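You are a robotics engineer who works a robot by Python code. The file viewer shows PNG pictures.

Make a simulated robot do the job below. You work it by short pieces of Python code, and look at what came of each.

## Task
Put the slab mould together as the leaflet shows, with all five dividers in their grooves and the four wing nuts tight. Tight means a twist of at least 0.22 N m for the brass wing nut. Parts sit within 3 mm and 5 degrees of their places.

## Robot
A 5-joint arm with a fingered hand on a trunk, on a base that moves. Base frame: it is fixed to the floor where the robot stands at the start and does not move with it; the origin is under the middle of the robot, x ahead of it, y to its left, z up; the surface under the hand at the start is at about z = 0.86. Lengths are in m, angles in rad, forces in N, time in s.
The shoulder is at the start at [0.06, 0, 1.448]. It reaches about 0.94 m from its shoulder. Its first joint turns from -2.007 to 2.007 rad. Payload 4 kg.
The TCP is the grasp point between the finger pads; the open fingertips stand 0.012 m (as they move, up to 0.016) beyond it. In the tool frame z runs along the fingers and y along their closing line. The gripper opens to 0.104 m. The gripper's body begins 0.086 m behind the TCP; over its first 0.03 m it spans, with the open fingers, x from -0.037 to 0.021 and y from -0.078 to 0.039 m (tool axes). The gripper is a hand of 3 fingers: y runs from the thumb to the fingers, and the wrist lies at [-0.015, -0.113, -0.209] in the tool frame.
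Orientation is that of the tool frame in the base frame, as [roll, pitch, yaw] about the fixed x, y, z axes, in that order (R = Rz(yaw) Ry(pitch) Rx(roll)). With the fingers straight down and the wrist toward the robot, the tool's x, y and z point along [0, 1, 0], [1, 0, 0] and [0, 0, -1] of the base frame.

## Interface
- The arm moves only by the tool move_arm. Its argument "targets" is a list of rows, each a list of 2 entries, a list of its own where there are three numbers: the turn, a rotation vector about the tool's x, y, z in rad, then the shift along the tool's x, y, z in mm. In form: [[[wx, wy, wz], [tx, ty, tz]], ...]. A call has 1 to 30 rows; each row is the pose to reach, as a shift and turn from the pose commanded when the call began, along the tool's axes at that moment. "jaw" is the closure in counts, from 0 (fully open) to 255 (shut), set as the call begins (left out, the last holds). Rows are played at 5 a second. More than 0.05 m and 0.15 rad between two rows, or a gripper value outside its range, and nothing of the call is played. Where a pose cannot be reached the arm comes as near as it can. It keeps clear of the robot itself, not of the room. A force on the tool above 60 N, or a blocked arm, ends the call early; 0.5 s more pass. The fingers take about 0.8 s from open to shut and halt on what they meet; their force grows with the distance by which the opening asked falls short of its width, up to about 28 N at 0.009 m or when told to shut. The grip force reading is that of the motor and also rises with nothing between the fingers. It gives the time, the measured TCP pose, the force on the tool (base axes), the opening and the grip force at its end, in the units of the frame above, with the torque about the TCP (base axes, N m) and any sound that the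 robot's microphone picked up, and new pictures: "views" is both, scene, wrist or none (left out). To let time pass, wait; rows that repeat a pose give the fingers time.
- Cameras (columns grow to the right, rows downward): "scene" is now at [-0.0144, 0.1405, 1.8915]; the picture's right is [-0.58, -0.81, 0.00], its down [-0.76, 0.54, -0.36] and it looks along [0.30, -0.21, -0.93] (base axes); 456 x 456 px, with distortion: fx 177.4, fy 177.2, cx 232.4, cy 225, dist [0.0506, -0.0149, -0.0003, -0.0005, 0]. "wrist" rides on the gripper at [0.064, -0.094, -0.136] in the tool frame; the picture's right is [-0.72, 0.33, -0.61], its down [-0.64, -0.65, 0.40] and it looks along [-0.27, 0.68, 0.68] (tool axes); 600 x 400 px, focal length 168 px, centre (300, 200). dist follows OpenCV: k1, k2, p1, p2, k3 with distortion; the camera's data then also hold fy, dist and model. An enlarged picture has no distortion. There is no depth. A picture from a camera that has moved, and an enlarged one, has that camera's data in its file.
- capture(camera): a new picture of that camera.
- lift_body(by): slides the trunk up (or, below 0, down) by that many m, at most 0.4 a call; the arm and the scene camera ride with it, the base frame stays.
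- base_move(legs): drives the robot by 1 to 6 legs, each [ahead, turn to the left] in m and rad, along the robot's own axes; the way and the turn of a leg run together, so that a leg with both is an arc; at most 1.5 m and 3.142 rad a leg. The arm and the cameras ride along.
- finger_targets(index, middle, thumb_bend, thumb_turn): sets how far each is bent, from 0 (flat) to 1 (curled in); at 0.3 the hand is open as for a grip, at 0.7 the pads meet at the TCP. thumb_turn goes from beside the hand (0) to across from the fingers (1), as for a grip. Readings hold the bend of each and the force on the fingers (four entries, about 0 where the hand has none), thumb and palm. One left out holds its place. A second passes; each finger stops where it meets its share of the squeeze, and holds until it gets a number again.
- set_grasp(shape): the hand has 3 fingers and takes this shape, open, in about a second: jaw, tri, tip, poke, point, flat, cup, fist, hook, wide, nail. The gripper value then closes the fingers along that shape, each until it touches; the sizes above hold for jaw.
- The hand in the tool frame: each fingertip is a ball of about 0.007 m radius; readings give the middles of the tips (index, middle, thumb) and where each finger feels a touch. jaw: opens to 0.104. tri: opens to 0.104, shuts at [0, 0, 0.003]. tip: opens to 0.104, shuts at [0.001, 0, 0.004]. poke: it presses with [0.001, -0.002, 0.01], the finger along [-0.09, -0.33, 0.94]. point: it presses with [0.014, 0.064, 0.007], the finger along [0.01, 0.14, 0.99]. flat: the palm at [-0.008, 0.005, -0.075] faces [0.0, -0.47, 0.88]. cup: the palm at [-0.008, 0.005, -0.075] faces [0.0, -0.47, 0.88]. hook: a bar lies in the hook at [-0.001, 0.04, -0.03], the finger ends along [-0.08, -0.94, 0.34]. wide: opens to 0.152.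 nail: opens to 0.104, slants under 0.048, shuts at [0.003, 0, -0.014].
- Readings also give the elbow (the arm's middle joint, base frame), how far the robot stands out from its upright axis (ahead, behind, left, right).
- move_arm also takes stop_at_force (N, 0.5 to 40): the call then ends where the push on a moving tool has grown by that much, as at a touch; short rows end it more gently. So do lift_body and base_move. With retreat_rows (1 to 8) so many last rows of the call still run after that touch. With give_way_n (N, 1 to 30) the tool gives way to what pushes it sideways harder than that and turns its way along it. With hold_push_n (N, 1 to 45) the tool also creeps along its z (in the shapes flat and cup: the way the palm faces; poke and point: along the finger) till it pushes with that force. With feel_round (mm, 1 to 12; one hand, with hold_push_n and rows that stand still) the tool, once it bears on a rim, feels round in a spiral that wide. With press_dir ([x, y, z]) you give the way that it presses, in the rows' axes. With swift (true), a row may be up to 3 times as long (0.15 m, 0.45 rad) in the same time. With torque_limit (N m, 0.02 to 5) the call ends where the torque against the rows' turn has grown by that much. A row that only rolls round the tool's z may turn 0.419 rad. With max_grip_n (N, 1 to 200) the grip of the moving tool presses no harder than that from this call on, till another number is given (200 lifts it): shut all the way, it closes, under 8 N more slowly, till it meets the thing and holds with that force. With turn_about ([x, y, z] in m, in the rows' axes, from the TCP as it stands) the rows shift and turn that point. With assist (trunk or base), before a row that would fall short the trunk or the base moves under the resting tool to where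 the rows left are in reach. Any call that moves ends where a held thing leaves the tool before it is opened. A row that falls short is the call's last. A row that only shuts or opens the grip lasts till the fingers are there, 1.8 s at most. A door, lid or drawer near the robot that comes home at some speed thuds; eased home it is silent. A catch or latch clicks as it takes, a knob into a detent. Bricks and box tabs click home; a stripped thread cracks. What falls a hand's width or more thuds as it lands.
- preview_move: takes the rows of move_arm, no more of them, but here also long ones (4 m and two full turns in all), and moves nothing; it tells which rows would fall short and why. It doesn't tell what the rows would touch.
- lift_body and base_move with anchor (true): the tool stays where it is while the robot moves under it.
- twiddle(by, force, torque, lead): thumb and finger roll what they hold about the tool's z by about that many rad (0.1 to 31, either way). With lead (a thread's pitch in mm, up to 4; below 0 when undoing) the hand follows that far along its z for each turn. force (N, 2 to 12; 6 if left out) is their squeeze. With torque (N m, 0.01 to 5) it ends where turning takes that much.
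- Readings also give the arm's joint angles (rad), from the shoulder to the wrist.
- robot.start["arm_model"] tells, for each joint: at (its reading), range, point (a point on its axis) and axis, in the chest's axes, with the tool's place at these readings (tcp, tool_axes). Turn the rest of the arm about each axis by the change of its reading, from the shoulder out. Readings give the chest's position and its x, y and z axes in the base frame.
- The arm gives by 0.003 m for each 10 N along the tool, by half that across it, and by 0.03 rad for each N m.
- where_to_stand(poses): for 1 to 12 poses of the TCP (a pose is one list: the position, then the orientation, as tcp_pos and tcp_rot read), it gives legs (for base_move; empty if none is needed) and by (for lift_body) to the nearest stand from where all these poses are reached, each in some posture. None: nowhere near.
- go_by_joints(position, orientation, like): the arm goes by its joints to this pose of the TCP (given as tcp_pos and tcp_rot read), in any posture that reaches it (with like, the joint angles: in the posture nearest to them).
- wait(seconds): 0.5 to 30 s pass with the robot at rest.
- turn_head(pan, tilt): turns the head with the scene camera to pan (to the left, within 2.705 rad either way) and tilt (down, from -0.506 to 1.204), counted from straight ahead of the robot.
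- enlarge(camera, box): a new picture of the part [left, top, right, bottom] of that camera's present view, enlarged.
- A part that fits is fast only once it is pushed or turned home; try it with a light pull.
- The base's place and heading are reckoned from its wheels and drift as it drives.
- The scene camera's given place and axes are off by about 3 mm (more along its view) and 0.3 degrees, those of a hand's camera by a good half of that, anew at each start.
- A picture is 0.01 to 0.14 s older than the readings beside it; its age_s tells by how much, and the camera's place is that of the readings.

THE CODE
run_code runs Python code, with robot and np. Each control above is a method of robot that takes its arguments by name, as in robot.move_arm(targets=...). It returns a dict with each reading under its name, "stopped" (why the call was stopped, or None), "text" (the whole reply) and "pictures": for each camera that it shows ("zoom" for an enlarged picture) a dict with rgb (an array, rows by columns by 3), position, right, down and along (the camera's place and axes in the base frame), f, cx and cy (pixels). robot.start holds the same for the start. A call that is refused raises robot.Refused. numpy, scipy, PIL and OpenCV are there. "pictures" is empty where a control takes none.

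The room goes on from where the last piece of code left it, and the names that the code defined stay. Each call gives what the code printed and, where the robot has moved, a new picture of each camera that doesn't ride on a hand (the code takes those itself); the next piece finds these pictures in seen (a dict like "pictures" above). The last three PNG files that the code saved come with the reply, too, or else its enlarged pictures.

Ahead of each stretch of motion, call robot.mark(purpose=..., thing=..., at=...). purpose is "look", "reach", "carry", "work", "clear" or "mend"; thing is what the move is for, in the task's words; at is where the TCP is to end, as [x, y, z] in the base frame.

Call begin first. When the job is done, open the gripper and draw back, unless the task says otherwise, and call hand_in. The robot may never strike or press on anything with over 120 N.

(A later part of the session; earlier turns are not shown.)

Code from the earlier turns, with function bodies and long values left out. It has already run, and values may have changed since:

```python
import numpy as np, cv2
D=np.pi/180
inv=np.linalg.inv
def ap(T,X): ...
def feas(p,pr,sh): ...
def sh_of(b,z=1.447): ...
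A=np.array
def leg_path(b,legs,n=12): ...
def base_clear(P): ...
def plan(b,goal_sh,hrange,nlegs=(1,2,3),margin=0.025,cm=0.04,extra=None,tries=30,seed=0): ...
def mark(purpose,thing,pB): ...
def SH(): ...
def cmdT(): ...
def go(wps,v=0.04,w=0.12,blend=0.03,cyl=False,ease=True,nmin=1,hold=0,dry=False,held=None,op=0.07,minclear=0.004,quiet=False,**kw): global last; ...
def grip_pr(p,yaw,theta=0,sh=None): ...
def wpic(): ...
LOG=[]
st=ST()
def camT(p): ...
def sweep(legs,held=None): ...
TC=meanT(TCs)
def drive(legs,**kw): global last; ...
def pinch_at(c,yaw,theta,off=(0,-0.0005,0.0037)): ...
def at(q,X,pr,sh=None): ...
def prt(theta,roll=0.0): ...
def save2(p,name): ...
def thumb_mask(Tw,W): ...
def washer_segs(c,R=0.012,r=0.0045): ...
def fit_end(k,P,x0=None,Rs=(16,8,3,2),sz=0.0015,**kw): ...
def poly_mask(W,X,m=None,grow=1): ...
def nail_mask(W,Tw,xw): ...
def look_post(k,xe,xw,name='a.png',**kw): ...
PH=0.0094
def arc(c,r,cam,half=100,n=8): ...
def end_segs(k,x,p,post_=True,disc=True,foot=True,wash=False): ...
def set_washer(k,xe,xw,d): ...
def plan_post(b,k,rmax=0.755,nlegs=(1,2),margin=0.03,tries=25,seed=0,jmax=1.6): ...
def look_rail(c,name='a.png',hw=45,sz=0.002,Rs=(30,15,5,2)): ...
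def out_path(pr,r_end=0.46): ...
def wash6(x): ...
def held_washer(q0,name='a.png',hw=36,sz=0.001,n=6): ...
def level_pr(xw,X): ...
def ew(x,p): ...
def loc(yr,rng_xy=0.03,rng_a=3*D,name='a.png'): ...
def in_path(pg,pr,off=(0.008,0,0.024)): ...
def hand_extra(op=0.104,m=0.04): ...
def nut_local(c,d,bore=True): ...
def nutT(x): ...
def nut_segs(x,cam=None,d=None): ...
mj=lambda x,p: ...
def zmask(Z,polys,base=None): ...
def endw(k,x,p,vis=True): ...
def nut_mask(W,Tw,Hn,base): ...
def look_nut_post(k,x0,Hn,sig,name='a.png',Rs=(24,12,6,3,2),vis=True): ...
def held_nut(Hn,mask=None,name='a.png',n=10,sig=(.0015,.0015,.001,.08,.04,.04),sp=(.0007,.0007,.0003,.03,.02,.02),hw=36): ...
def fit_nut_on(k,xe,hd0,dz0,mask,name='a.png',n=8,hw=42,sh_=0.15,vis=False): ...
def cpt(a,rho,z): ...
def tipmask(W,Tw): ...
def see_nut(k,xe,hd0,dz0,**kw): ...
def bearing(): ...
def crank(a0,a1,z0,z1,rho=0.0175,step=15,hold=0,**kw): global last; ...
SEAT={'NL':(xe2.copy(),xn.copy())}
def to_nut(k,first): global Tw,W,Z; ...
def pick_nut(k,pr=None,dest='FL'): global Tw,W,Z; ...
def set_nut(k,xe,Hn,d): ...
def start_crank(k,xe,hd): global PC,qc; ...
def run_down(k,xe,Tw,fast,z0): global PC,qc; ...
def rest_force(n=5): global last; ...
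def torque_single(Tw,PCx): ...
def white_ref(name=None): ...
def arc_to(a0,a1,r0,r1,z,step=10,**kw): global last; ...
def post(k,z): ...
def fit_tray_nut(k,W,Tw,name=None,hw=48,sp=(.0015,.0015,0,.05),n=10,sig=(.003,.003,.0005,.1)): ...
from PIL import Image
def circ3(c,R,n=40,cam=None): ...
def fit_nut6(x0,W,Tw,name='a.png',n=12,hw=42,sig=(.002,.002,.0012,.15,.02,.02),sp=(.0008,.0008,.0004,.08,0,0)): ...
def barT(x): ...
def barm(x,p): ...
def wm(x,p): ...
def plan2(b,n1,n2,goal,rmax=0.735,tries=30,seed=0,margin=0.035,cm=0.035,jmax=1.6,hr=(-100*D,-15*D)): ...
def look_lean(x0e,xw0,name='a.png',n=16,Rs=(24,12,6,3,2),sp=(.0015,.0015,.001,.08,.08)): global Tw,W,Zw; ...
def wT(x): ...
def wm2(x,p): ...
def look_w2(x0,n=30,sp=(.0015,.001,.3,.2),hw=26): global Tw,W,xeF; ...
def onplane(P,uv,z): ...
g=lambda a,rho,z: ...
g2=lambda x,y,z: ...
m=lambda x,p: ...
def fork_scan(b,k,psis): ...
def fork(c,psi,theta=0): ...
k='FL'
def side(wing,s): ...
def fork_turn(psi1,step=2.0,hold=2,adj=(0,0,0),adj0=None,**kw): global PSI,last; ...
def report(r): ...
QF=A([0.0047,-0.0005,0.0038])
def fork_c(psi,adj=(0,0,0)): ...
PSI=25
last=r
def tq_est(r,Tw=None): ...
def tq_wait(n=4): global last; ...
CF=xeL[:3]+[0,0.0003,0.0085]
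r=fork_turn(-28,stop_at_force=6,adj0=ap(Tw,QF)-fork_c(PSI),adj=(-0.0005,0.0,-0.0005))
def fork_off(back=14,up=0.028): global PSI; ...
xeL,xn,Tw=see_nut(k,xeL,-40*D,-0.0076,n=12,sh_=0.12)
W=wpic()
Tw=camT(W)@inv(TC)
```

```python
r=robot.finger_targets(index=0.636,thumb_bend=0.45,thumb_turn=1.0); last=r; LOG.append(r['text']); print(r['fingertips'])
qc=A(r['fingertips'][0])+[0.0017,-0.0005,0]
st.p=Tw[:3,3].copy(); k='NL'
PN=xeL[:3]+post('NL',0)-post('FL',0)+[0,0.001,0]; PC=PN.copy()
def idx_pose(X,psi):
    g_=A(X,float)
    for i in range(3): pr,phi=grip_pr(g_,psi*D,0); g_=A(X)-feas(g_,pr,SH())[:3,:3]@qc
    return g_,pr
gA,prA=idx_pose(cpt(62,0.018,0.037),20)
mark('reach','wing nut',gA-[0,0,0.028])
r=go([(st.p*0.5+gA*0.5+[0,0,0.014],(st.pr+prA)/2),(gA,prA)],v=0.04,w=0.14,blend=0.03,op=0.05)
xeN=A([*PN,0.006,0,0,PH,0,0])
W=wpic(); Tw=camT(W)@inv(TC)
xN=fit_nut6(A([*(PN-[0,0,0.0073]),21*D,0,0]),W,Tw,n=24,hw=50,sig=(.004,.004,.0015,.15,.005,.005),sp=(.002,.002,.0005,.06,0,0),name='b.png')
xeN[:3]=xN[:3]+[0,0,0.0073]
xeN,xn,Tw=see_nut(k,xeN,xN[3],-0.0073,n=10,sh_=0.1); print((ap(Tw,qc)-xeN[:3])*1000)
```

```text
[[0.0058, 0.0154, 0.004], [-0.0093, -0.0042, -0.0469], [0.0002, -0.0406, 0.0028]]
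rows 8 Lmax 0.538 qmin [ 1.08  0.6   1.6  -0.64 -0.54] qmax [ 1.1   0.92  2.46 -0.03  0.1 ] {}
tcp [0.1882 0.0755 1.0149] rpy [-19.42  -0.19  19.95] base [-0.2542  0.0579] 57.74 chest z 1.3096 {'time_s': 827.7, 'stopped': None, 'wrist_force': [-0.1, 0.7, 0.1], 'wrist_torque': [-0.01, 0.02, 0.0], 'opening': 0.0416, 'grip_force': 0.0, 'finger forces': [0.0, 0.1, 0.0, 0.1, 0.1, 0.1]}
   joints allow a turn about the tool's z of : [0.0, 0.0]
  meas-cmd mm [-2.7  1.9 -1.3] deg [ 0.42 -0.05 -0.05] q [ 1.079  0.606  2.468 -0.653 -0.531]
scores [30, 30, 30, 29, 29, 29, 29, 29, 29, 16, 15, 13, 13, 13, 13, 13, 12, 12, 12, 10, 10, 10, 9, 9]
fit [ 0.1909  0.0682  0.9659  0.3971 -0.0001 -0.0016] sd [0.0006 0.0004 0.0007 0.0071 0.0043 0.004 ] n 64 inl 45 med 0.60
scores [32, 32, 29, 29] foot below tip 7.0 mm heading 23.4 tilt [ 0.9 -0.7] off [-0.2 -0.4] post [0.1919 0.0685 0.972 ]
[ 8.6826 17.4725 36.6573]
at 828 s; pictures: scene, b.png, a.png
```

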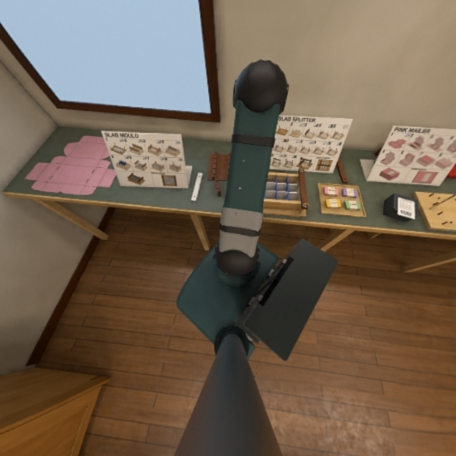

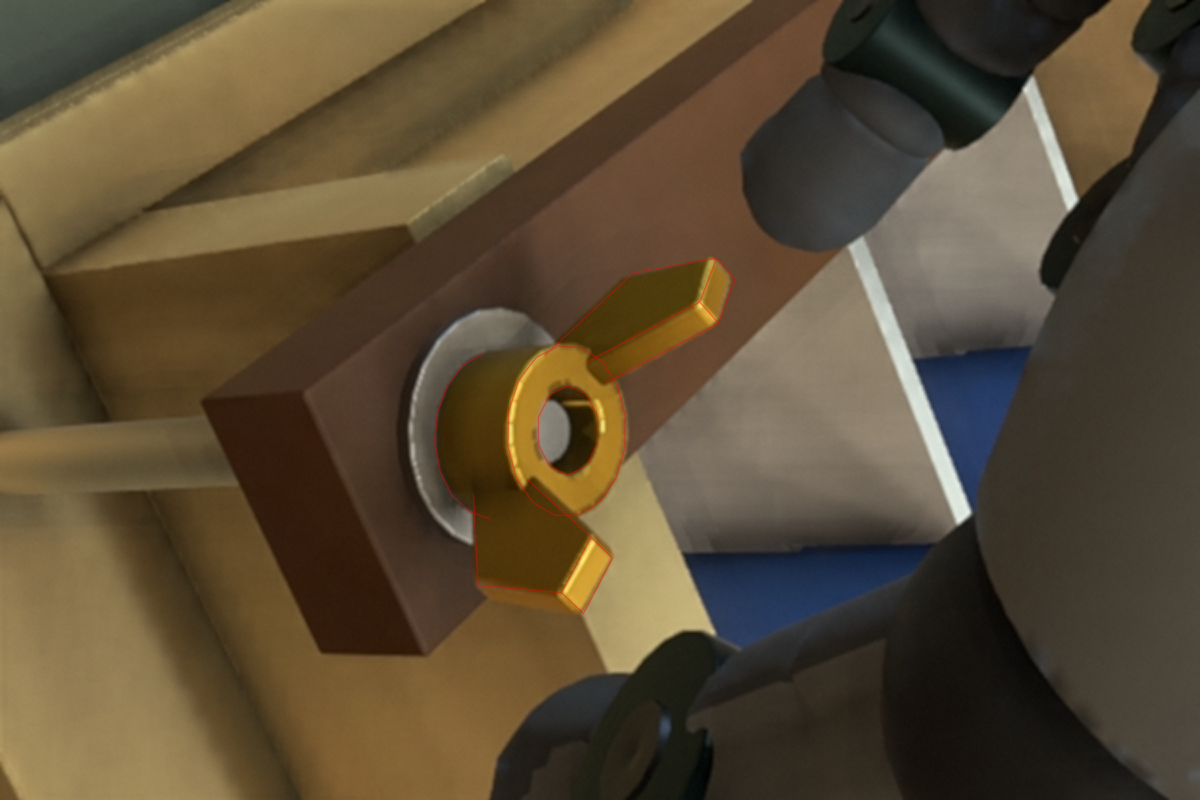

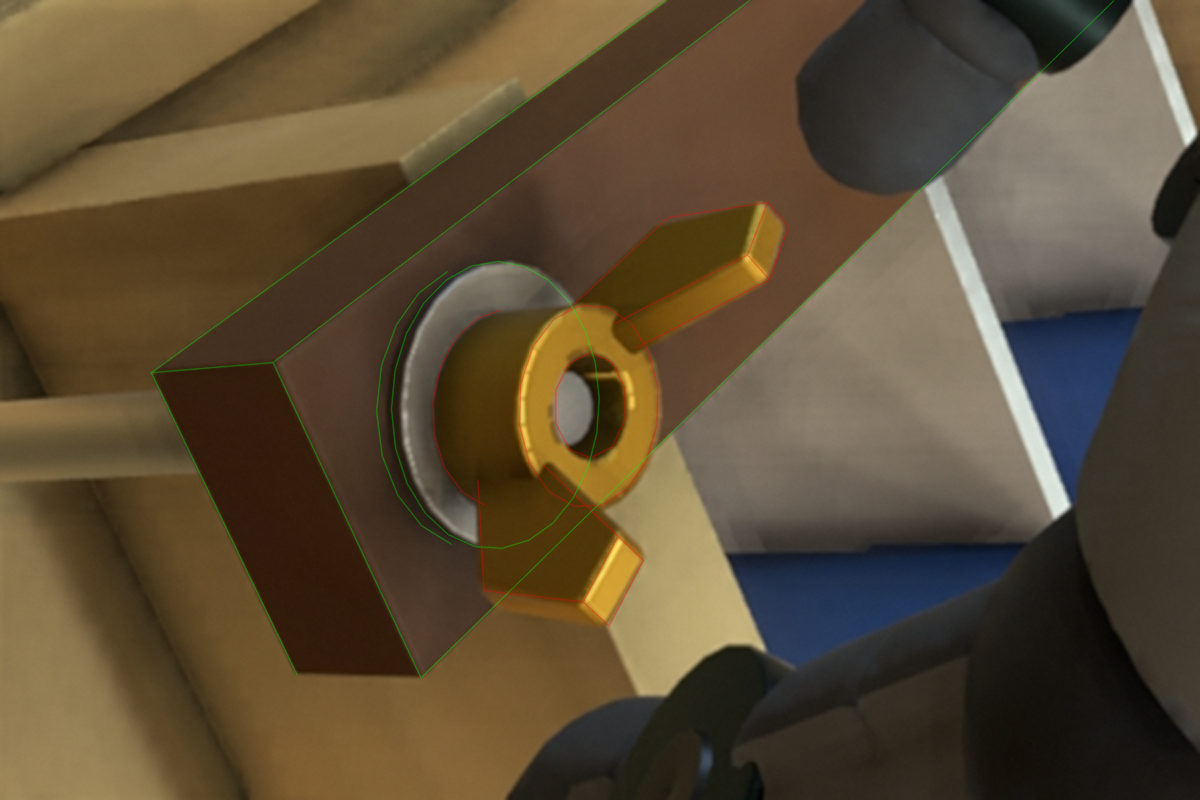

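```python
st.p=Tw[:3,3].copy(); PC=xeN[:3]+[-0.0002,-0.0004,0]
g=lambda a,rho,z:(at(qc,cpt(a,rho,z),st.pr)[0],None)
r=go([g(62,0.0175,0.018),g(60,0.0172,0.0085)],v=0.008,blend=0.003,op=0.05,quiet=True,stop_at_force=3); print(r['stopped'])
mark('work','wing nut',g(20,0.017,0.008)[0])
r=arc_to(60,17,0.0172,0.017,0.008,step=5,stop_at_force=7)
xeN,xn,Tw=see_nut(k,xeN,2*D,-0.0073,n=14,sh_=0.2); print((ap(Tw,qc)-xeN[:3])*1000)
if last.get('touch'): print(torque_single(Tw,xeN[:3]))
```

```text
None
tcp [0.1922 0.0672 0.9872] rpy [-19.48  -0.14  18.96] base [-0.2545  0.058 ] 57.72 chest z 1.3096 {'time_s': 831.1, 'stopped': "stopped in row 7: the force on the tool changed by as much as was asked; the commanded pose now lies on the row's line, as far along as the tool got", 'wrist_force': [0.1, -0.3, 0.5], 'wrist_torque': [0.0, 0.0, 0.02], 'opening': 0.0453, 'grip_force': 0.1, 'finger forces': [0.0, 0.0, 0.1, 0.0, 0.1, 0.0]}
   joints allow a turn about the tool's z of : [0.0, 0.0]
   stopped in row 7 : the force on the tool changed by as much as was asked; the commanded pose now lies on the row's line, as far along as the tool got
scores [27, 26, 23, 23] foot below tip 6.7 mm heading 19.0 tilt [-0.4 -1.7] off [-0.3 -0.4] post [0.1922 0.0689 0.9709]
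[12.6047 11.8255  9.7646]
at 831 s; pictures: scene, a.png
```

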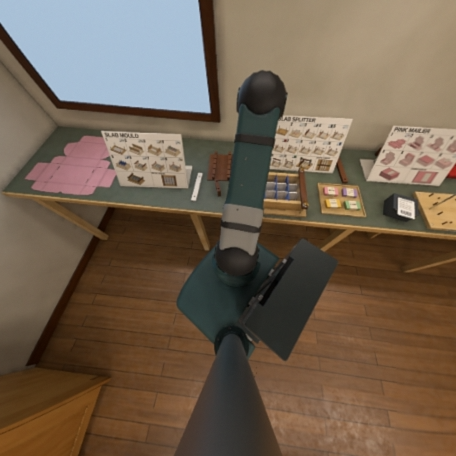

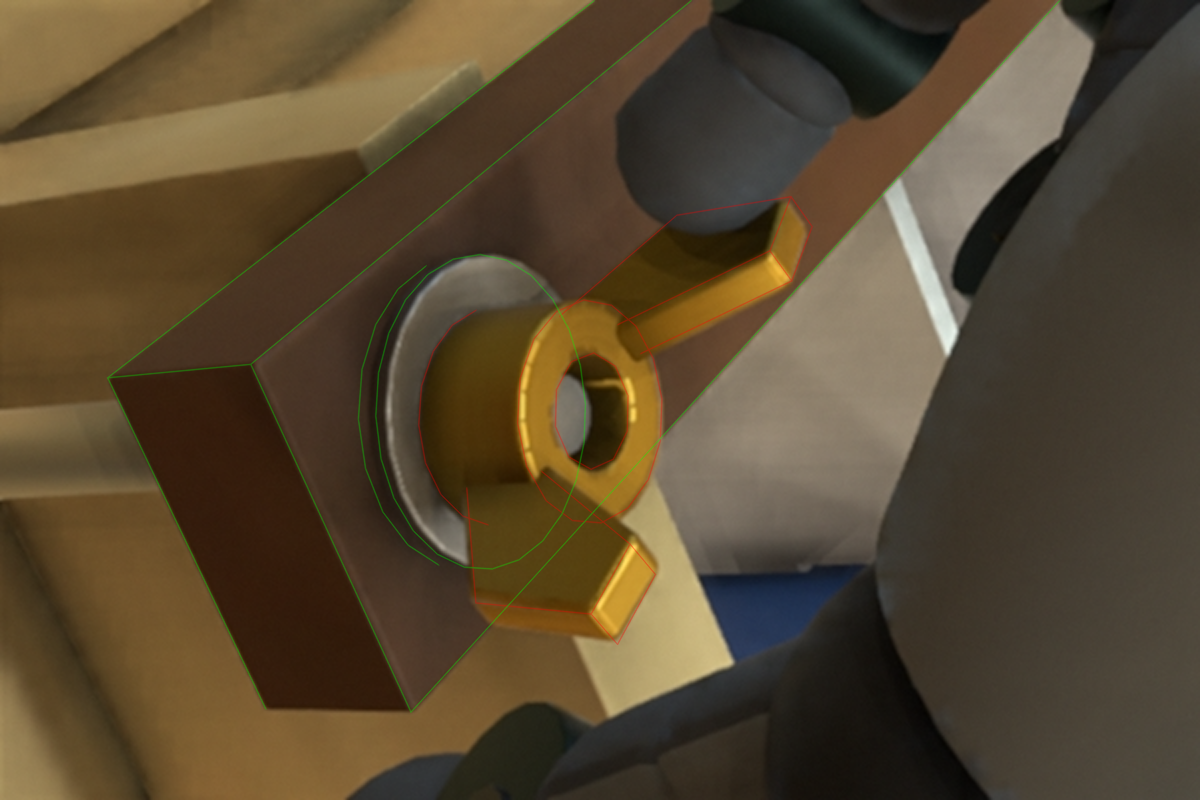

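```python
SEAT['NL']=dict(heading=19.0,tq=0.12)
st.p=Tw[:3,3].copy()
mark('clear','wing nut',st.p+[0,0.004,0.055])
pA=at(qc,cpt(55,0.018,0.016),st.pr)[0]
r=go([(pA,None),(pA+[0,0,0.018],None),(pA+[0.012,0,0.048],prt(0,-0.1))],v=0.02,w=0.14,blend=0.006,op=0.05)
for n_ in ((1,),(2,)):
    lg=plan(st.base,[-0.245,-0.205],(50*D,100*D),nlegs=n_,margin=0.04,cm=0.04,tries=14)
    if lg is not None: sweep(lg); P=leg_path(st.base,lg,2); print(np.c_[P[:,:2],P[:,2]/D].round(3))
```

```text
rows 7 Lmax 0.318 qmin [ 1.08  0.5   2.41 -0.7  -0.54] qmax [ 1.12  0.68  2.46 -0.42 -0.1 ] {}
tcp [0.2008 0.0694 1.0435] rpy [-3.15 -0.21 -2.62] base [-0.2543  0.058 ] 57.74 chest z 1.3096 {'time_s': 832.9, 'stopped': None, 'wrist_force': [-0.2, -0.3, 0.3], 'wrist_torque': [0.02, 0.0, 0.0], 'opening': 0.0423, 'grip_force': 0.1, 'finger forces': [0.0, 0.0, 0.0, 0.0, 0.0, 0.0]}
   joints allow a turn about the tool's z of : [0.0, 0.0]
  meas-cmd mm [-1.1 -3.1  1.2] deg [ 0.28 -0.35 -0.69] q [ 1.126  0.504  2.41  -0.424 -0.089]
legs [[-0.066, 0.653], [-0.262, 0.085]] end [-0.235 -0.264] hd 100.0 clear 0.222 col 0.224 cost 4.0
sweep {'mould leaflet': 0.283, 'splitter leaflet': 0.35, 'mailer leaflet': 0.764, 'wall': 0.505, 'frame': 0.548} hand ends [0.093 0.053 1.042]
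[[ -0.254   0.058  57.756]
 [ -0.267   0.028  76.453]
 [ -0.269  -0.005  95.15 ]
 [ -0.255  -0.135  97.575]
 [ -0.235  -0.264 100.   ]]
at 833 s; pictures: scene
```

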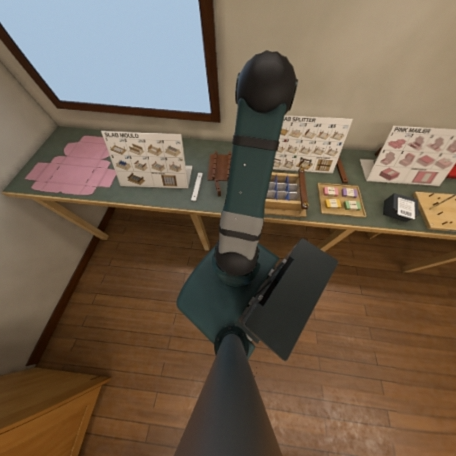

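```python
ok=True
for k_,ps in dict(NL=(48,25,-6),FR=(38,0,-12),NR=(38,0,-12)).items():
    for o in fork_scan(P[-1],k_,ps): print(k_,o)
```

```text
NL (48, -13, np.float64(0.415), [1.2, 0.79, 2.08, -0.4, -0.37], [], 0.0)
NL (25, 3, np.float64(0.416), [1.23, 0.79, 2.08, -0.37, 0.1], [], 0.0)
NL (-6, 30, np.float64(0.384), [1.27, 0.85, 2.19, -0.71, 0.76], [], 0.0)
FR (38, -35, np.float64(0.55), [1.74, 1.05, 1.54, -0.31, -0.87], [], 0.0)
FR (0, -2, np.float64(0.585), [1.79, 1.07, 1.37, 0.06, -0.05], [[0.0, -0.262]], -0.1)
FR (-12, 7, np.float64(0.579), [1.8, 1.06, 1.4, 0.02, 0.19], [], -0.1)
NR (38, -36, np.float64(0.32), [1.74, 0.8, 2.4, -0.92, -0.87], [], 0.0)
NR (0, -3, np.float64(0.349), [1.82, 0.71, 2.31, -0.53, -0.09], [], 0.0)
NR (-12, 5, np.float64(0.345), [1.84, 0.72, 2.32, -0.55, 0.15], [], 0.0)
at 833 s; pictures: scene
```

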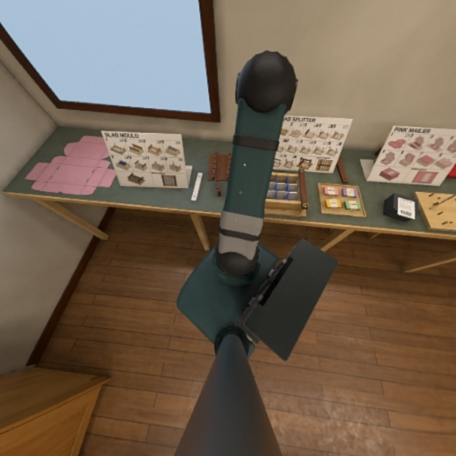

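```python
lg2=A([[-0.066,0.66],[-0.18,0.0]]); P=leg_path(st.base,lg2,2); s_=sh_of(P[-1]); dv=PN[:2]-s_[:2]; print(P[-1],s_,np.linalg.norm(dv),np.arctan2(dv[1],dv[0])/D); sweep(lg2)
mark('reach','wing nut',PN+[0,0,0.012])
r=drive(lg2)
S=loc((-0.7,0.5),name=None); sh=SH(); save2(S,'a.png')
dv=PN[:2]-sh[:2]; print(np.linalg.norm(dv),np.arctan2(dv[1],dv[0])/D)
```

```text
[-0.2513 -0.1837  1.668 ] [-0.2571 -0.124   1.447 ] 0.4908906823207789 23.054280209895275
sweep {'mould leaflet': 0.283, 'splitter leaflet': 0.35, 'mailer leaflet': 0.764, 'wall': 0.505, 'frame': 0.547} hand ends [0.1   0.107 1.042]
  odometry minus plan mm [-0.4 -0.8] deg 0.35
tcp [0.1029 0.1077 1.0427] rpy [-3.15  0.15 35.39] base [-0.2513 -0.1837] 95.57 chest z 1.3096 {'time_s': 836.7, 'stopped': None, 'wrist_force': [0.0, -0.1, 0.2], 'opening': 0.0423, 'grip_force': 0.0}
fit [ 0.001  -0.0038  0.0087] sd [0.0001 0.0003 0.0003] n 556 inl 281 med 0.98
  seen offset mm [ 1.  -3.8] deg 0.50
[-0.2522 -0.1799] 95.07 [-0.2575 -0.1201  1.3096] clear [0.29]
0.48976427020525 22.617084153441905
at 837 s; pictures: scene, a.png
```

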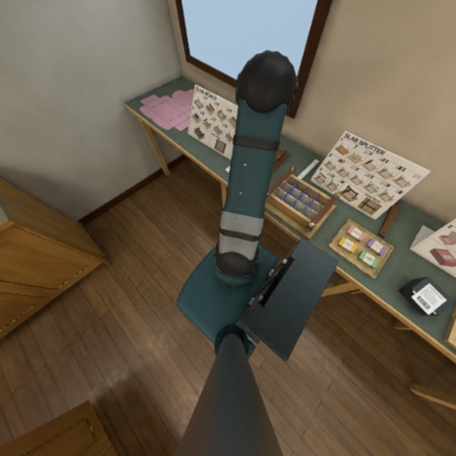

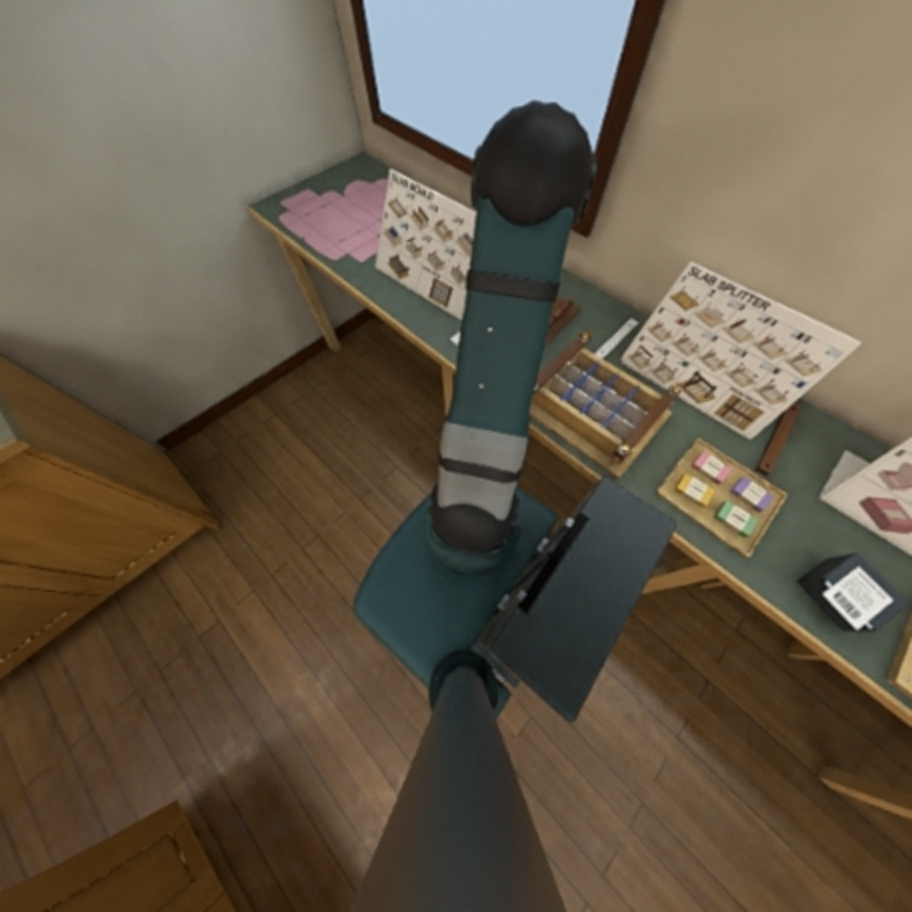

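```python
r=robot.finger_targets(index=0.634,thumb_bend=0.640,thumb_turn=1.0); last=r; LOG.append(r['text']); print(r['fingertips'])
def fork_above(k,P0,wing,psi,first=[]):
    global W,Tw,PSI,QF
    tp=A(last['fingertips'])[[0,2]]; QF=tp.mean(0)+[0.0017,-0.0007,0.0003]; print('QF',QF)
    gA,prA=fork(P0+[0,0,0.037],psi); mark('reach','wing nut',gA-[0,0,0.028])
    r=go(first+[(gA+[-0.004,0,0.008],prA),(gA,prA)],v=0.035,w=0.14,blend=0.012,op=0.03); PSI=psi
    W=wpic(); Tw=camT(W)@inv(TC)
    xN=fit_nut6(A([*(P0-[0,0,0.0073]),wing*D,0,0]),W,Tw,n=30,hw=50,sig=(.005,.005,.0015,.15,.005,.005),sp=(.003,.003,.0005,.05,0,0),name='b.png')
    xe=A([*(xN[:3]+[0,0,0.0075]),0.007,0,0,PH,0,0]); xe[2]=0.5*(xe[2]+0.9725)
    xe,xn,Tw=see_nut(k,xe,xN[3],-0.0073,n=10,sh_=0.1); print((ap(Tw,QF)-xe[:3])*1000); return xe,xn
xeN,xn=fork_above('NL',xeN[:3].copy(),19,48)
```

```text
[[0.006, 0.0169, 0.0041], [-0.0093, -0.0042, -0.0469], [-0.0007, -0.0155, 0.0031]]
QF [ 0.0043 -0.      0.0039]
rows 7 Lmax 0.374 qmin [ 1.13  0.51  2.23 -0.49 -0.55] qmax [ 1.25  0.68  2.4  -0.42 -0.13] {}
tcp [0.1959 0.0666 1.0129] rpy [-20.23  -0.03  47.63] base [-0.2521 -0.1803] 95.08 chest z 1.3096 {'time_s': 839.5, 'stopped': None, 'wrist_force': [0.7, 0.3, 0.7], 'wrist_torque': [0.01, 0.01, -0.01], 'opening': 0.0179, 'grip_force': 0.0, 'finger forces': [0.0, 0.0, 0.1, 0.0, 0.0, 0.0]}
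   joints allow a turn about the tool's z of : [0.0, 0.0]
  meas-cmd mm [ 1.7 -0.5 -0.2] deg [ 0.14  0.1  -0.37] q [ 1.257  0.679  2.225 -0.485 -0.546]
scores [28, 27, 27, 26, 26, 20, 19, 18, 18, 17, 17, 17, 16, 16, 16, 15, 15, 15, 15, 15, 15, 14, 14, 14, 14, 14, 13, 12, 12, 11]
fit [ 0.1935  0.0703  0.9654  0.2995  0.0006 -0.0017] sd [0.0007 0.0001 0.0007 0.004  0.0043 0.0041] n 57 inl 39 med 0.52
scores [36, 36, 36, 36] foot below tip 7.3 mm heading 16.9 tilt [ 1.7 -0.4] off [-0.  -0.2] post [0.1928 0.0709 0.9736]
[ 1.0229 -1.0624 35.9805]
at 839 s; pictures: scene, b.png, a.png
```

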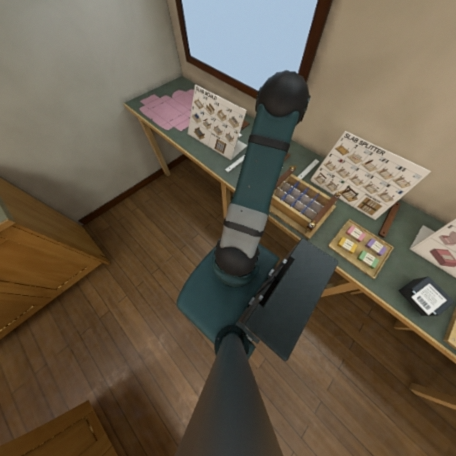

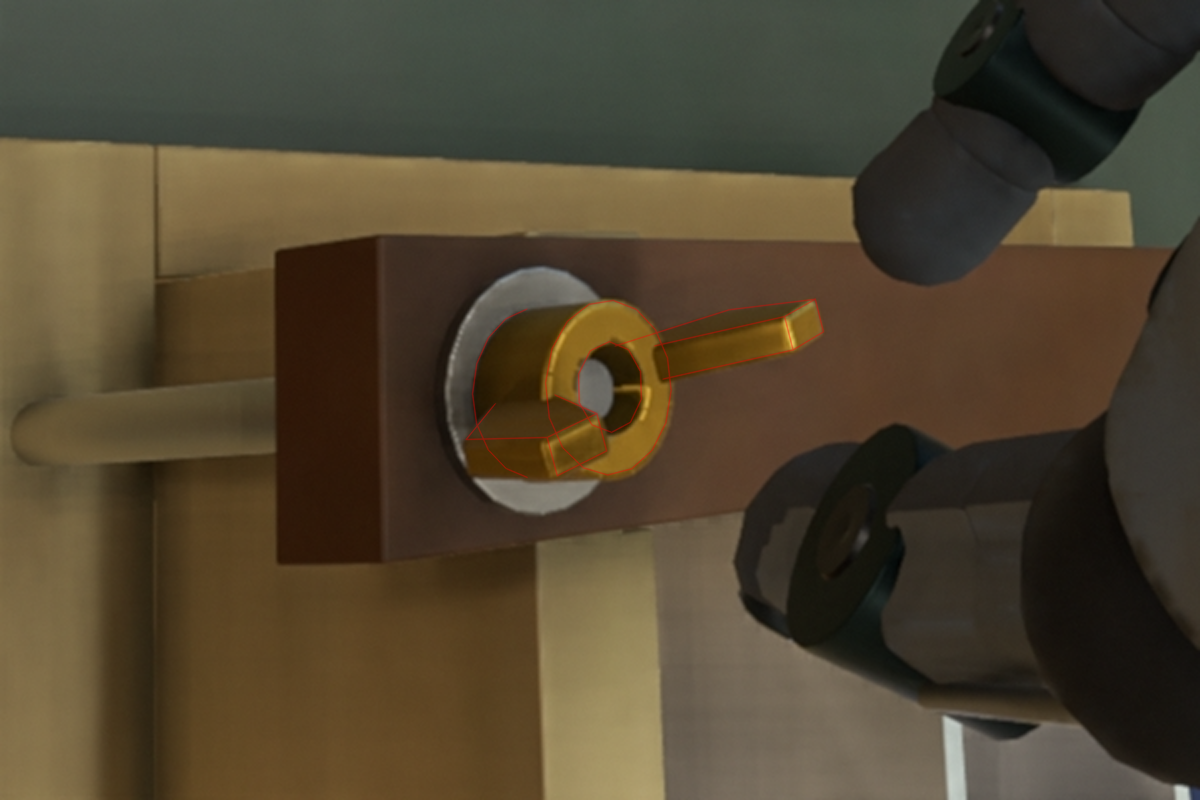

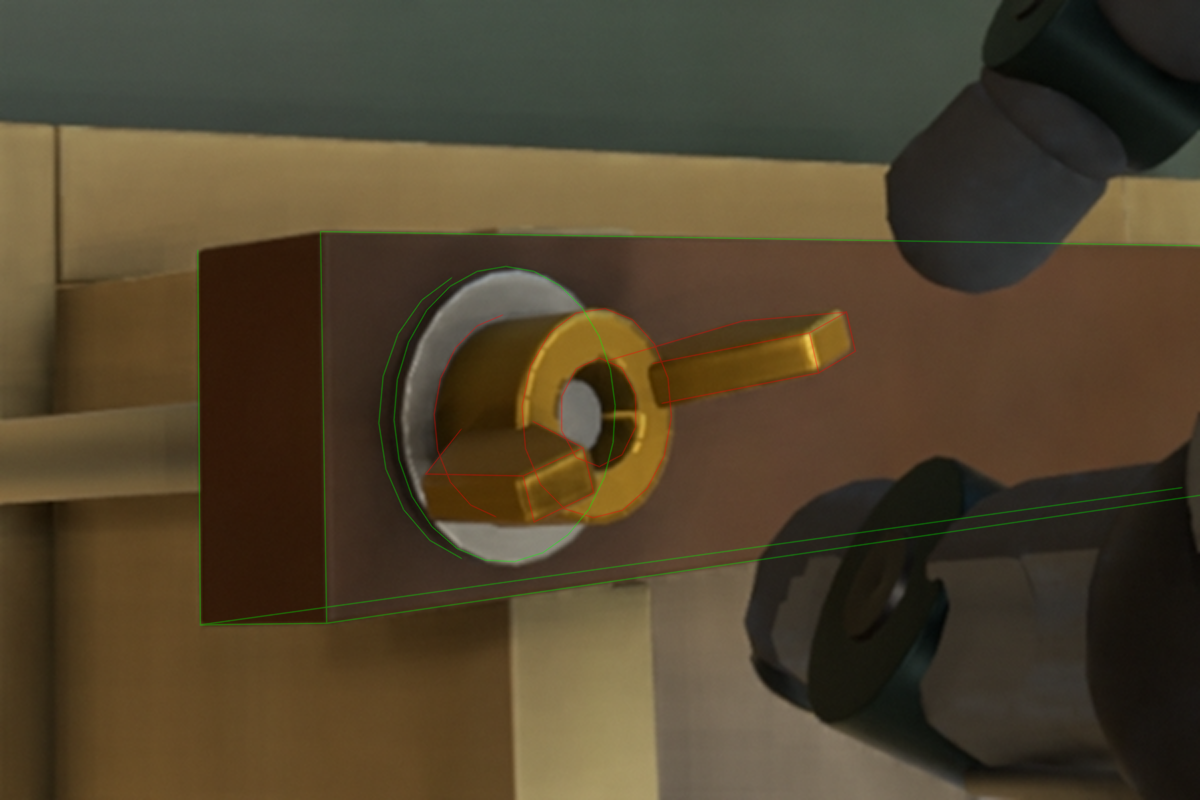

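```python
def fork_c(psi,adj=(0,0,0)):
    phi=pinch_at(CF,psi*D,0,off=QF)[2]
    return CF+side(psi-15,0.0005*phi/(25*D)-0.0005)+A(adj)
def fork_down(k,xe,xn):
    global CF,Tw
    st.p=Tw[:3,3].copy(); CF=xe[:3]+[xn[4],xn[5],0.0085]
    r=go([fork(fork_c(PSI)+[0,0,0.017],PSI),fork(fork_c(PSI),PSI)],v=0.006,blend=0.003,op=0.02,quiet=True,stop_at_force=3); print(r['stopped']); report(r)
    xe,xn,Tw=see_nut(k,xe,xn[1],-0.0075,n=8,sh_=0.08,name='b.png'); print((ap(Tw,QF)-xe[:3])*1000)
    return xe,xn,r
def fork_on(k,xe,xn,psi1,wing1,adj=(0,0,0)):
    global CF,Tw
    st.p=Tw[:3,3].copy(); CF=xe[:3]+[0.6*xn[4],0.6*xn[5],0.0085]
    mark('work','wing nut',fork(CF,psi1)[0])
    r=fork_turn(psi1,stop_at_force=6.5,adj0=ap(Tw,QF)-fork_c(PSI),adj=adj); print(tq_est(r))
    xe,xn,Tw=see_nut(k,xe,wing1*D,-0.0076,n=12,sh_=0.08); print((ap(Tw,QF)-xe[:3])*1000)
    return xe,xn,r
k='NL'
xeN,xn,r=fork_down(k,xeN,xn)
if not r['stopped']: xeN,xn,r=fork_on(k,xeN,xn,12,1)
```

```text
None
psi 48.0 F on tool [-0.6  0.4  1. ] Tq [-0.02, -0.03, 0.01] ff [0.0, 0.0, 0.0, 0.1, 0.1, 0.1] op 0.0179 tips [0.006, 0.0169, 0.0041] [-0.0007, -0.0155, 0.0031] touch None 
scores [28, 26, 26, 26] foot below tip 7.1 mm heading 16.7 tilt [ 1.1 -1.1] off [-0.  -0.4] post [0.1937 0.0708 0.9723]
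[ 0.0875 -1.1701  9.151 ]
psi 12.0 F on tool [ 2.7 -4.6 -0. ] Tq [-0.02, -0.02, 0.28] ff [5.7, 0.0, 0.1, 0.0, 10.2, 0.1] op 0.0184 tips [0.006, 0.0169, 0.0041] [-0.001, -0.0162, 0.0034] touch [[0.002, 0.0159, 0.0042], None, [0.0039, -0.0148, 0.0034]] 
(np.float64(0.245), np.float64(30.8))
scores [17, 17, 17, 17] foot below tip 6.8 mm heading -1.1 tilt [ 1.4 -0.9] off [-0.  -0.4] post [0.1943 0.0706 0.9737]
[-0.8443 -1.3588  7.8759]
at 846 s; pictures: scene, b.png, a.png
```

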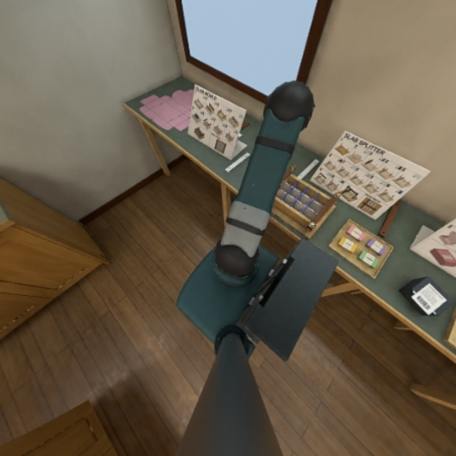

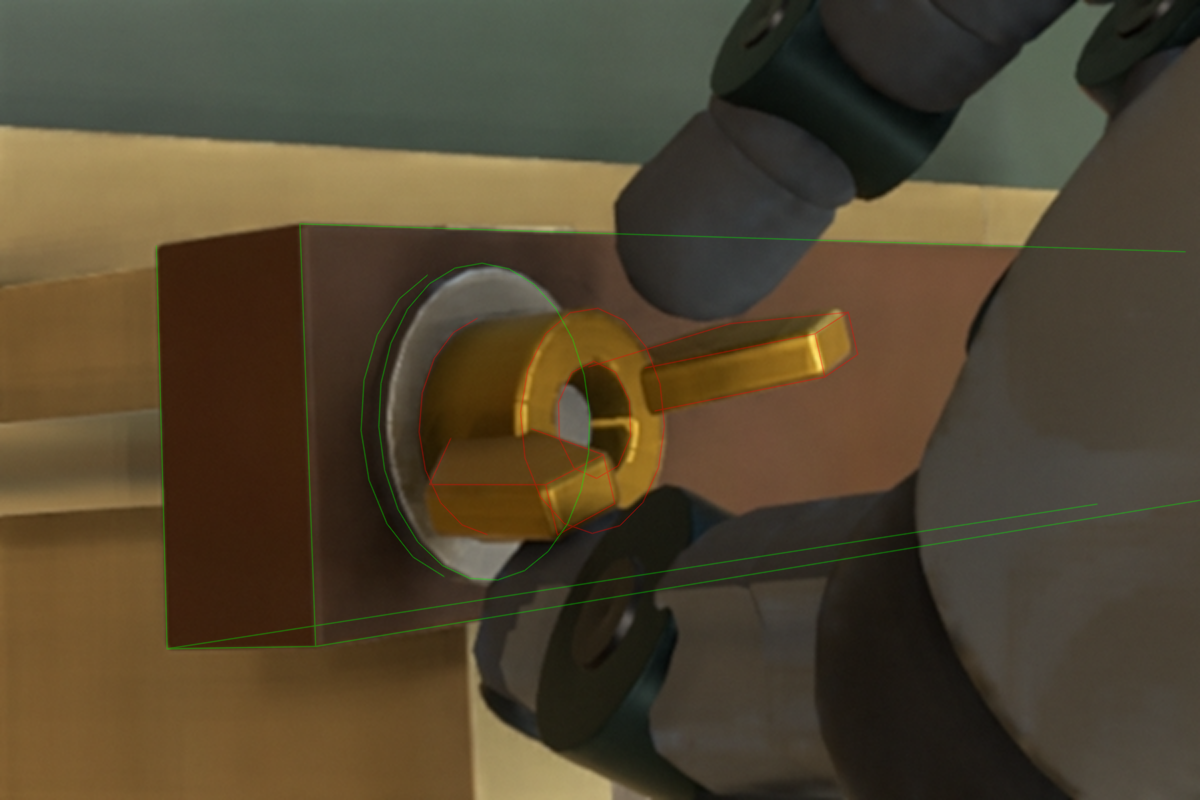

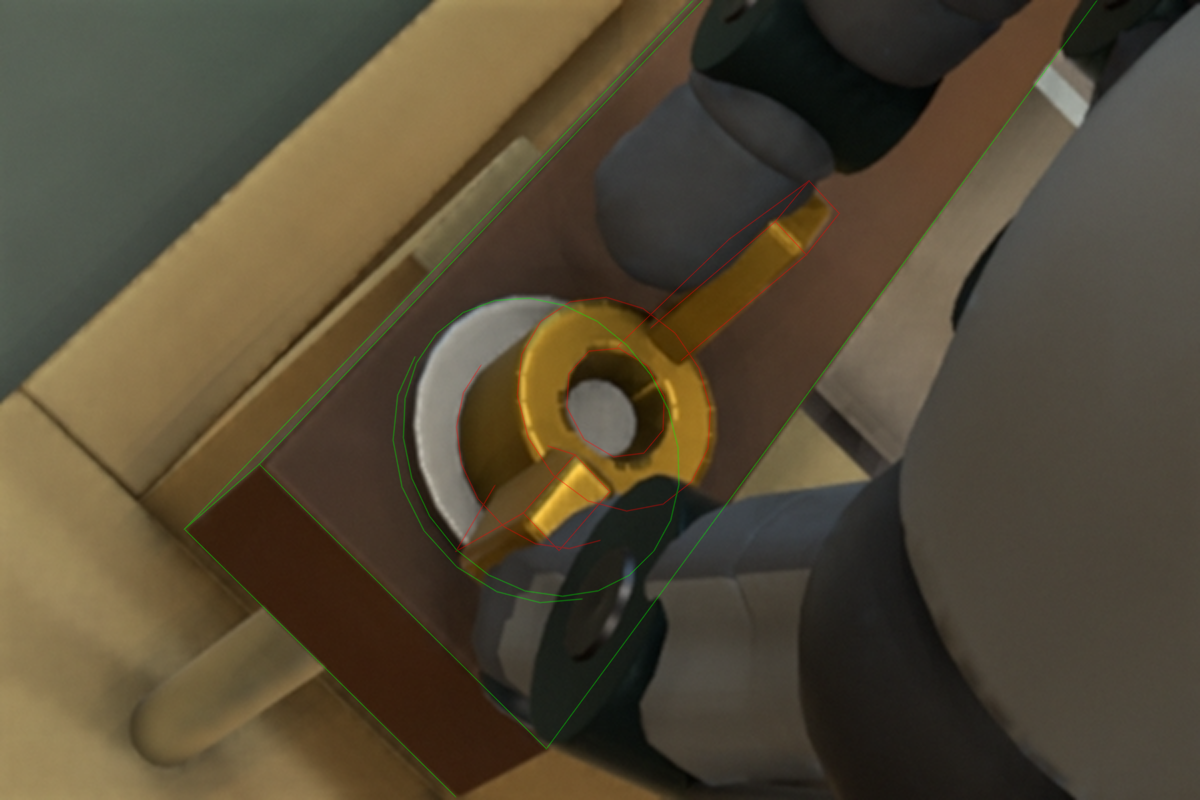

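```python
e=ap(Tw,QF)-xeN[:3]
st.p=Tw[:3,3].copy(); CF=xeN[:3]+[0,0,0.0085]; a0=ap(Tw,QF)-fork_c(PSI)
r=fork_turn(3.5,stop_at_force=5,adj0=a0,adj=a0+[0.0004,-0.0007,0]); print(tq_est(r))
tq_wait(3)
xeN,xn,Tw=see_nut(k,xeN,-8*D,-0.0074,n=12,sh_=0.06); print((ap(Tw,QF)-xeN[:3])*1000)
```

```text
psi 3.5 F on tool [0.5 0.3 0.4] Tq [-0.03, 0.02, 0.37] ff [9.7, 0.0, 0.0, 0.1, 10.6, 0.0] op 0.0182 tips [0.0056, 0.0169, 0.0026] [-0.0018, -0.0158, 0.0022] touch [[0.0025, 0.018, 0.0008], None, [0.003, -0.0153, 0.0033]] 
(np.float64(0.338), np.float64(33.3))
wrist tz [0.32, 0.3, 0.29] mean 0.303 fingers [np.float64(0.333), np.float64(0.326), np.float64(0.338)]
scores [19, 18, 18, 18] foot below tip 7.1 mm heading -10.1 tilt [ 0.7 -0.5] off [-0.  -0.4] post [0.1939 0.0703 0.975 ]
[-0.6905 -0.5044  6.1313]
at 849 s; pictures: scene, a.png
```

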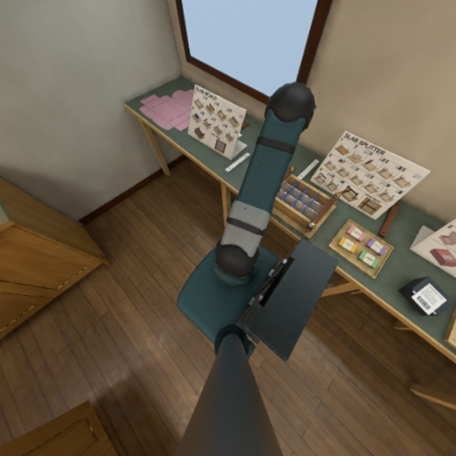

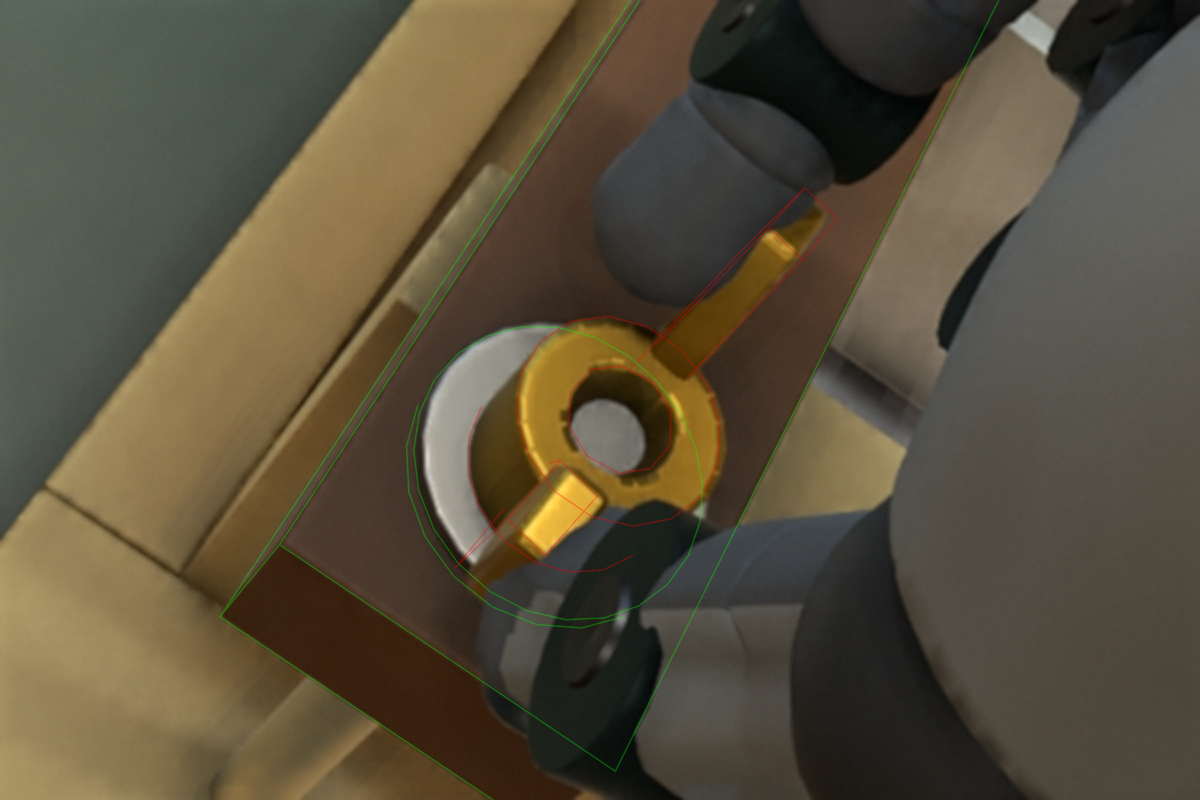

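```python
st.p=Tw[:3,3].copy()
def fork_off(back=14,up=0.052,pr_end=None):
    global PSI
    c=ap(cmdT(),QF); mark('clear','wing nut',st.p+[0,0,up])
    r=go([fork(c,PSI+back*0.8),fork(c+[0,0,0.006],PSI+back)],v=0.006,w=0.07,blend=0.002,op=0.02,quiet=True,ease=False)
    y=cmdT()[:3,1]; p_=np.arctan2(y[1],y[0])/D; print(r['stopped'],round(p_,1),r['finger forces'])
    e=fork(c+[0,0,up],PSI+back+2)
    r=go([fork(c+[0,0,0.010],max(p_,PSI+back)),fork(c+[0,0,0.026],PSI+back+1),(e[0],e[1] if pr_end is None else pr_end)],v=0.016,w=0.1,blend=0.003,op=0.02,quiet=True); print(r['stopped'])
    PSI=PSI+back+2; report(r)
fork_off(up=0.058,pr_end=prt(0))
xeN,xn,Tw=see_nut(k,xeN,-9*D,-0.0074,n=10,sh_=0.08); SEAT['NL']=dict(heading=xn[1]/D,tq=0.32)
lg3=A([[-0.24,0.0]]); sweep(lg3); print(base_clear(leg_path(st.base,lg3,2)),st.p)
```

```text
stopped in row 5: the held thing left the tool; the commanded pose is now the measured one 16.8 [0.2, 0.0, 0.0, 0.0, 0.1, 0.1]
None
psi 19.5 F on tool [-0.3 -0.1 -0.6] Tq [0.01, 0.02, 0.03] ff [0.0, 0.0, 0.0, 0.0, 0.0, 0.0] op 0.0174 tips [0.0064, 0.016, 0.0034] [0.0001, -0.0156, 0.0033] touch None 
scores [31, 31, 31, 31] foot below tip 7.6 mm heading -6.7 tilt [0.1 0.5] off [-0.1 -0.5] post [0.1945 0.0707 0.9739]
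sweep {'mould leaflet': 0.401, 'splitter leaflet': 0.324, 'mailer leaflet': 0.553, 'wall': 0.491, 'frame': 0.564} hand ends [ 0.216 -0.173  1.043]
(array([0.2899, 0.2071, 0.1407]), array([0.2529, 0.2423, 0.2317])) [0.1947 0.0656 1.043 ]
at 852 s; pictures: scene, a.png
```

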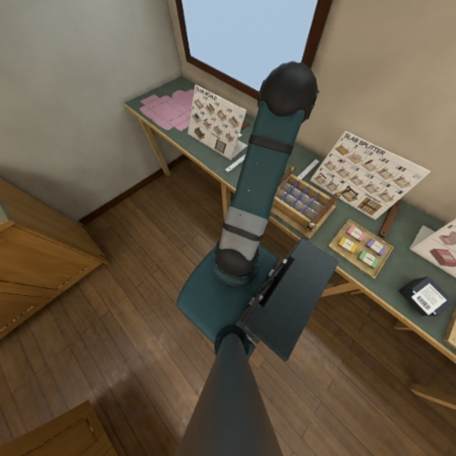

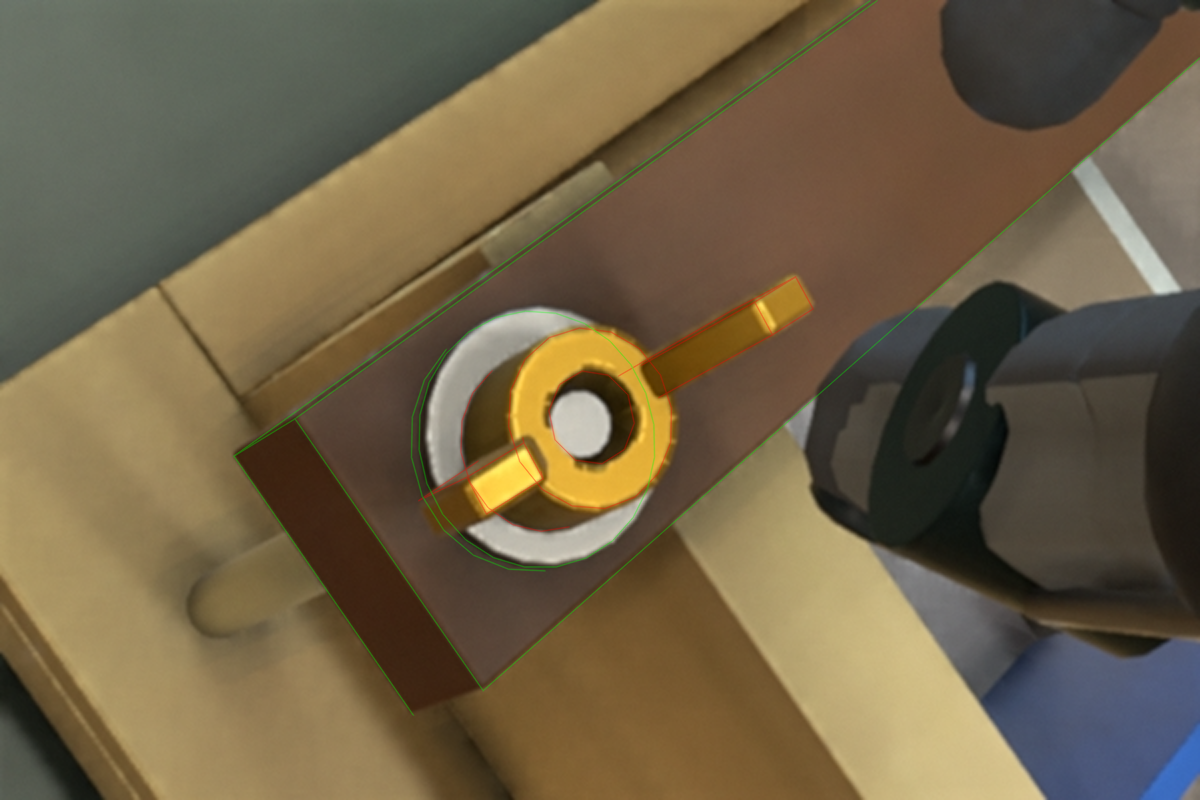

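```python
PF=xeN[:3]+post('FR',0)-post('NL',0)
mark('reach','wing nut',PF+[0,0,0.012])
r=drive(lg3); sh=SH()
dv=PF[:2]-sh[:2]; print(np.linalg.norm(dv),np.arctan2(dv[1],dv[0])/D, r['fingertips'] if 'fingertips' in r else None)
if 'fingertips' not in last: last['fingertips']=[[0.0064,0.016,0.0034],[0,0,0],[0.0001,-0.0156,0.0033]]
k='FR'
xeF,xn=fork_above(k,PF,14,43)
```

```text
odometry minus plan mm [2.1 0.7] deg -0.06
tcp [ 0.2146 -0.1735  1.0448] rpy [ 0.11  0.03 20.3 ] base [-0.231  -0.4189] 95.07 chest z 1.3093 {'time_s': 854.4, 'stopped': None, 'wrist_force': [-0.5, 0.0, 0.0], 'opening': 0.0174, 'grip_force': 0.1}
0.6949481373995133 12.12576237108658 [[0.0064, 0.016, 0.0034], [-0.0093, -0.0042, -0.0469], [0.0001, -0.0156, 0.0033]]
QF [ 0.005  -0.0005  0.0036]
rows 9 Lmax 0.568 qmin [ 1.31  0.6   1.46 -0.28 -0.68] qmax [ 1.44  1.    2.17 -0.08 -0.04] {}
tcp [ 0.4432 -0.2153  1.0168] rpy [-25.78   0.19  42.84] base [-0.2325 -0.4176] 95.08 chest z 1.3096 {'time_s': 856.5, 'stopped': None, 'wrist_force': [0.8, 0.1, -0.6], 'wrist_torque': [0.01, -0.03, 0.01], 'opening': 0.0174, 'grip_force': 0.0, 'finger forces': [0.0, 0.1, 0.0, 0.0, 0.0, 0.0]}
   joints allow a turn about the tool's z of : [0.0, 0.0]
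  meas-cmd mm [-2.2 -0.4  0.4] deg [ 0.03  0.28 -0.16] q [ 1.438  0.998  1.457 -0.079 -0.679]
scores [28, 24, 19, 19, 17, 17, 16, 16, 16, 16, 16, 16, 16, 15, 14, 14, 14, 14, 14, 13, 13, 12, 12, 12, 12, 12, 12, 10, 10, 8]
fit [ 0.4381 -0.2147  0.9661  0.2892 -0.0017  0.0014] sd [0.0007 0.0001 0.0006 0.0048 0.0044 0.0036] n 62 inl 39 med 0.65
scores [25, 25, 25, 25] foot below tip 8.4 mm heading 17.4 tilt [-1.  -0.5] off [0.  0.3] post [ 0.4396 -0.2154  0.973 ]
[ 1.2669  3.5565 38.8955]
at 857 s; pictures: scene, b.png, a.png
```

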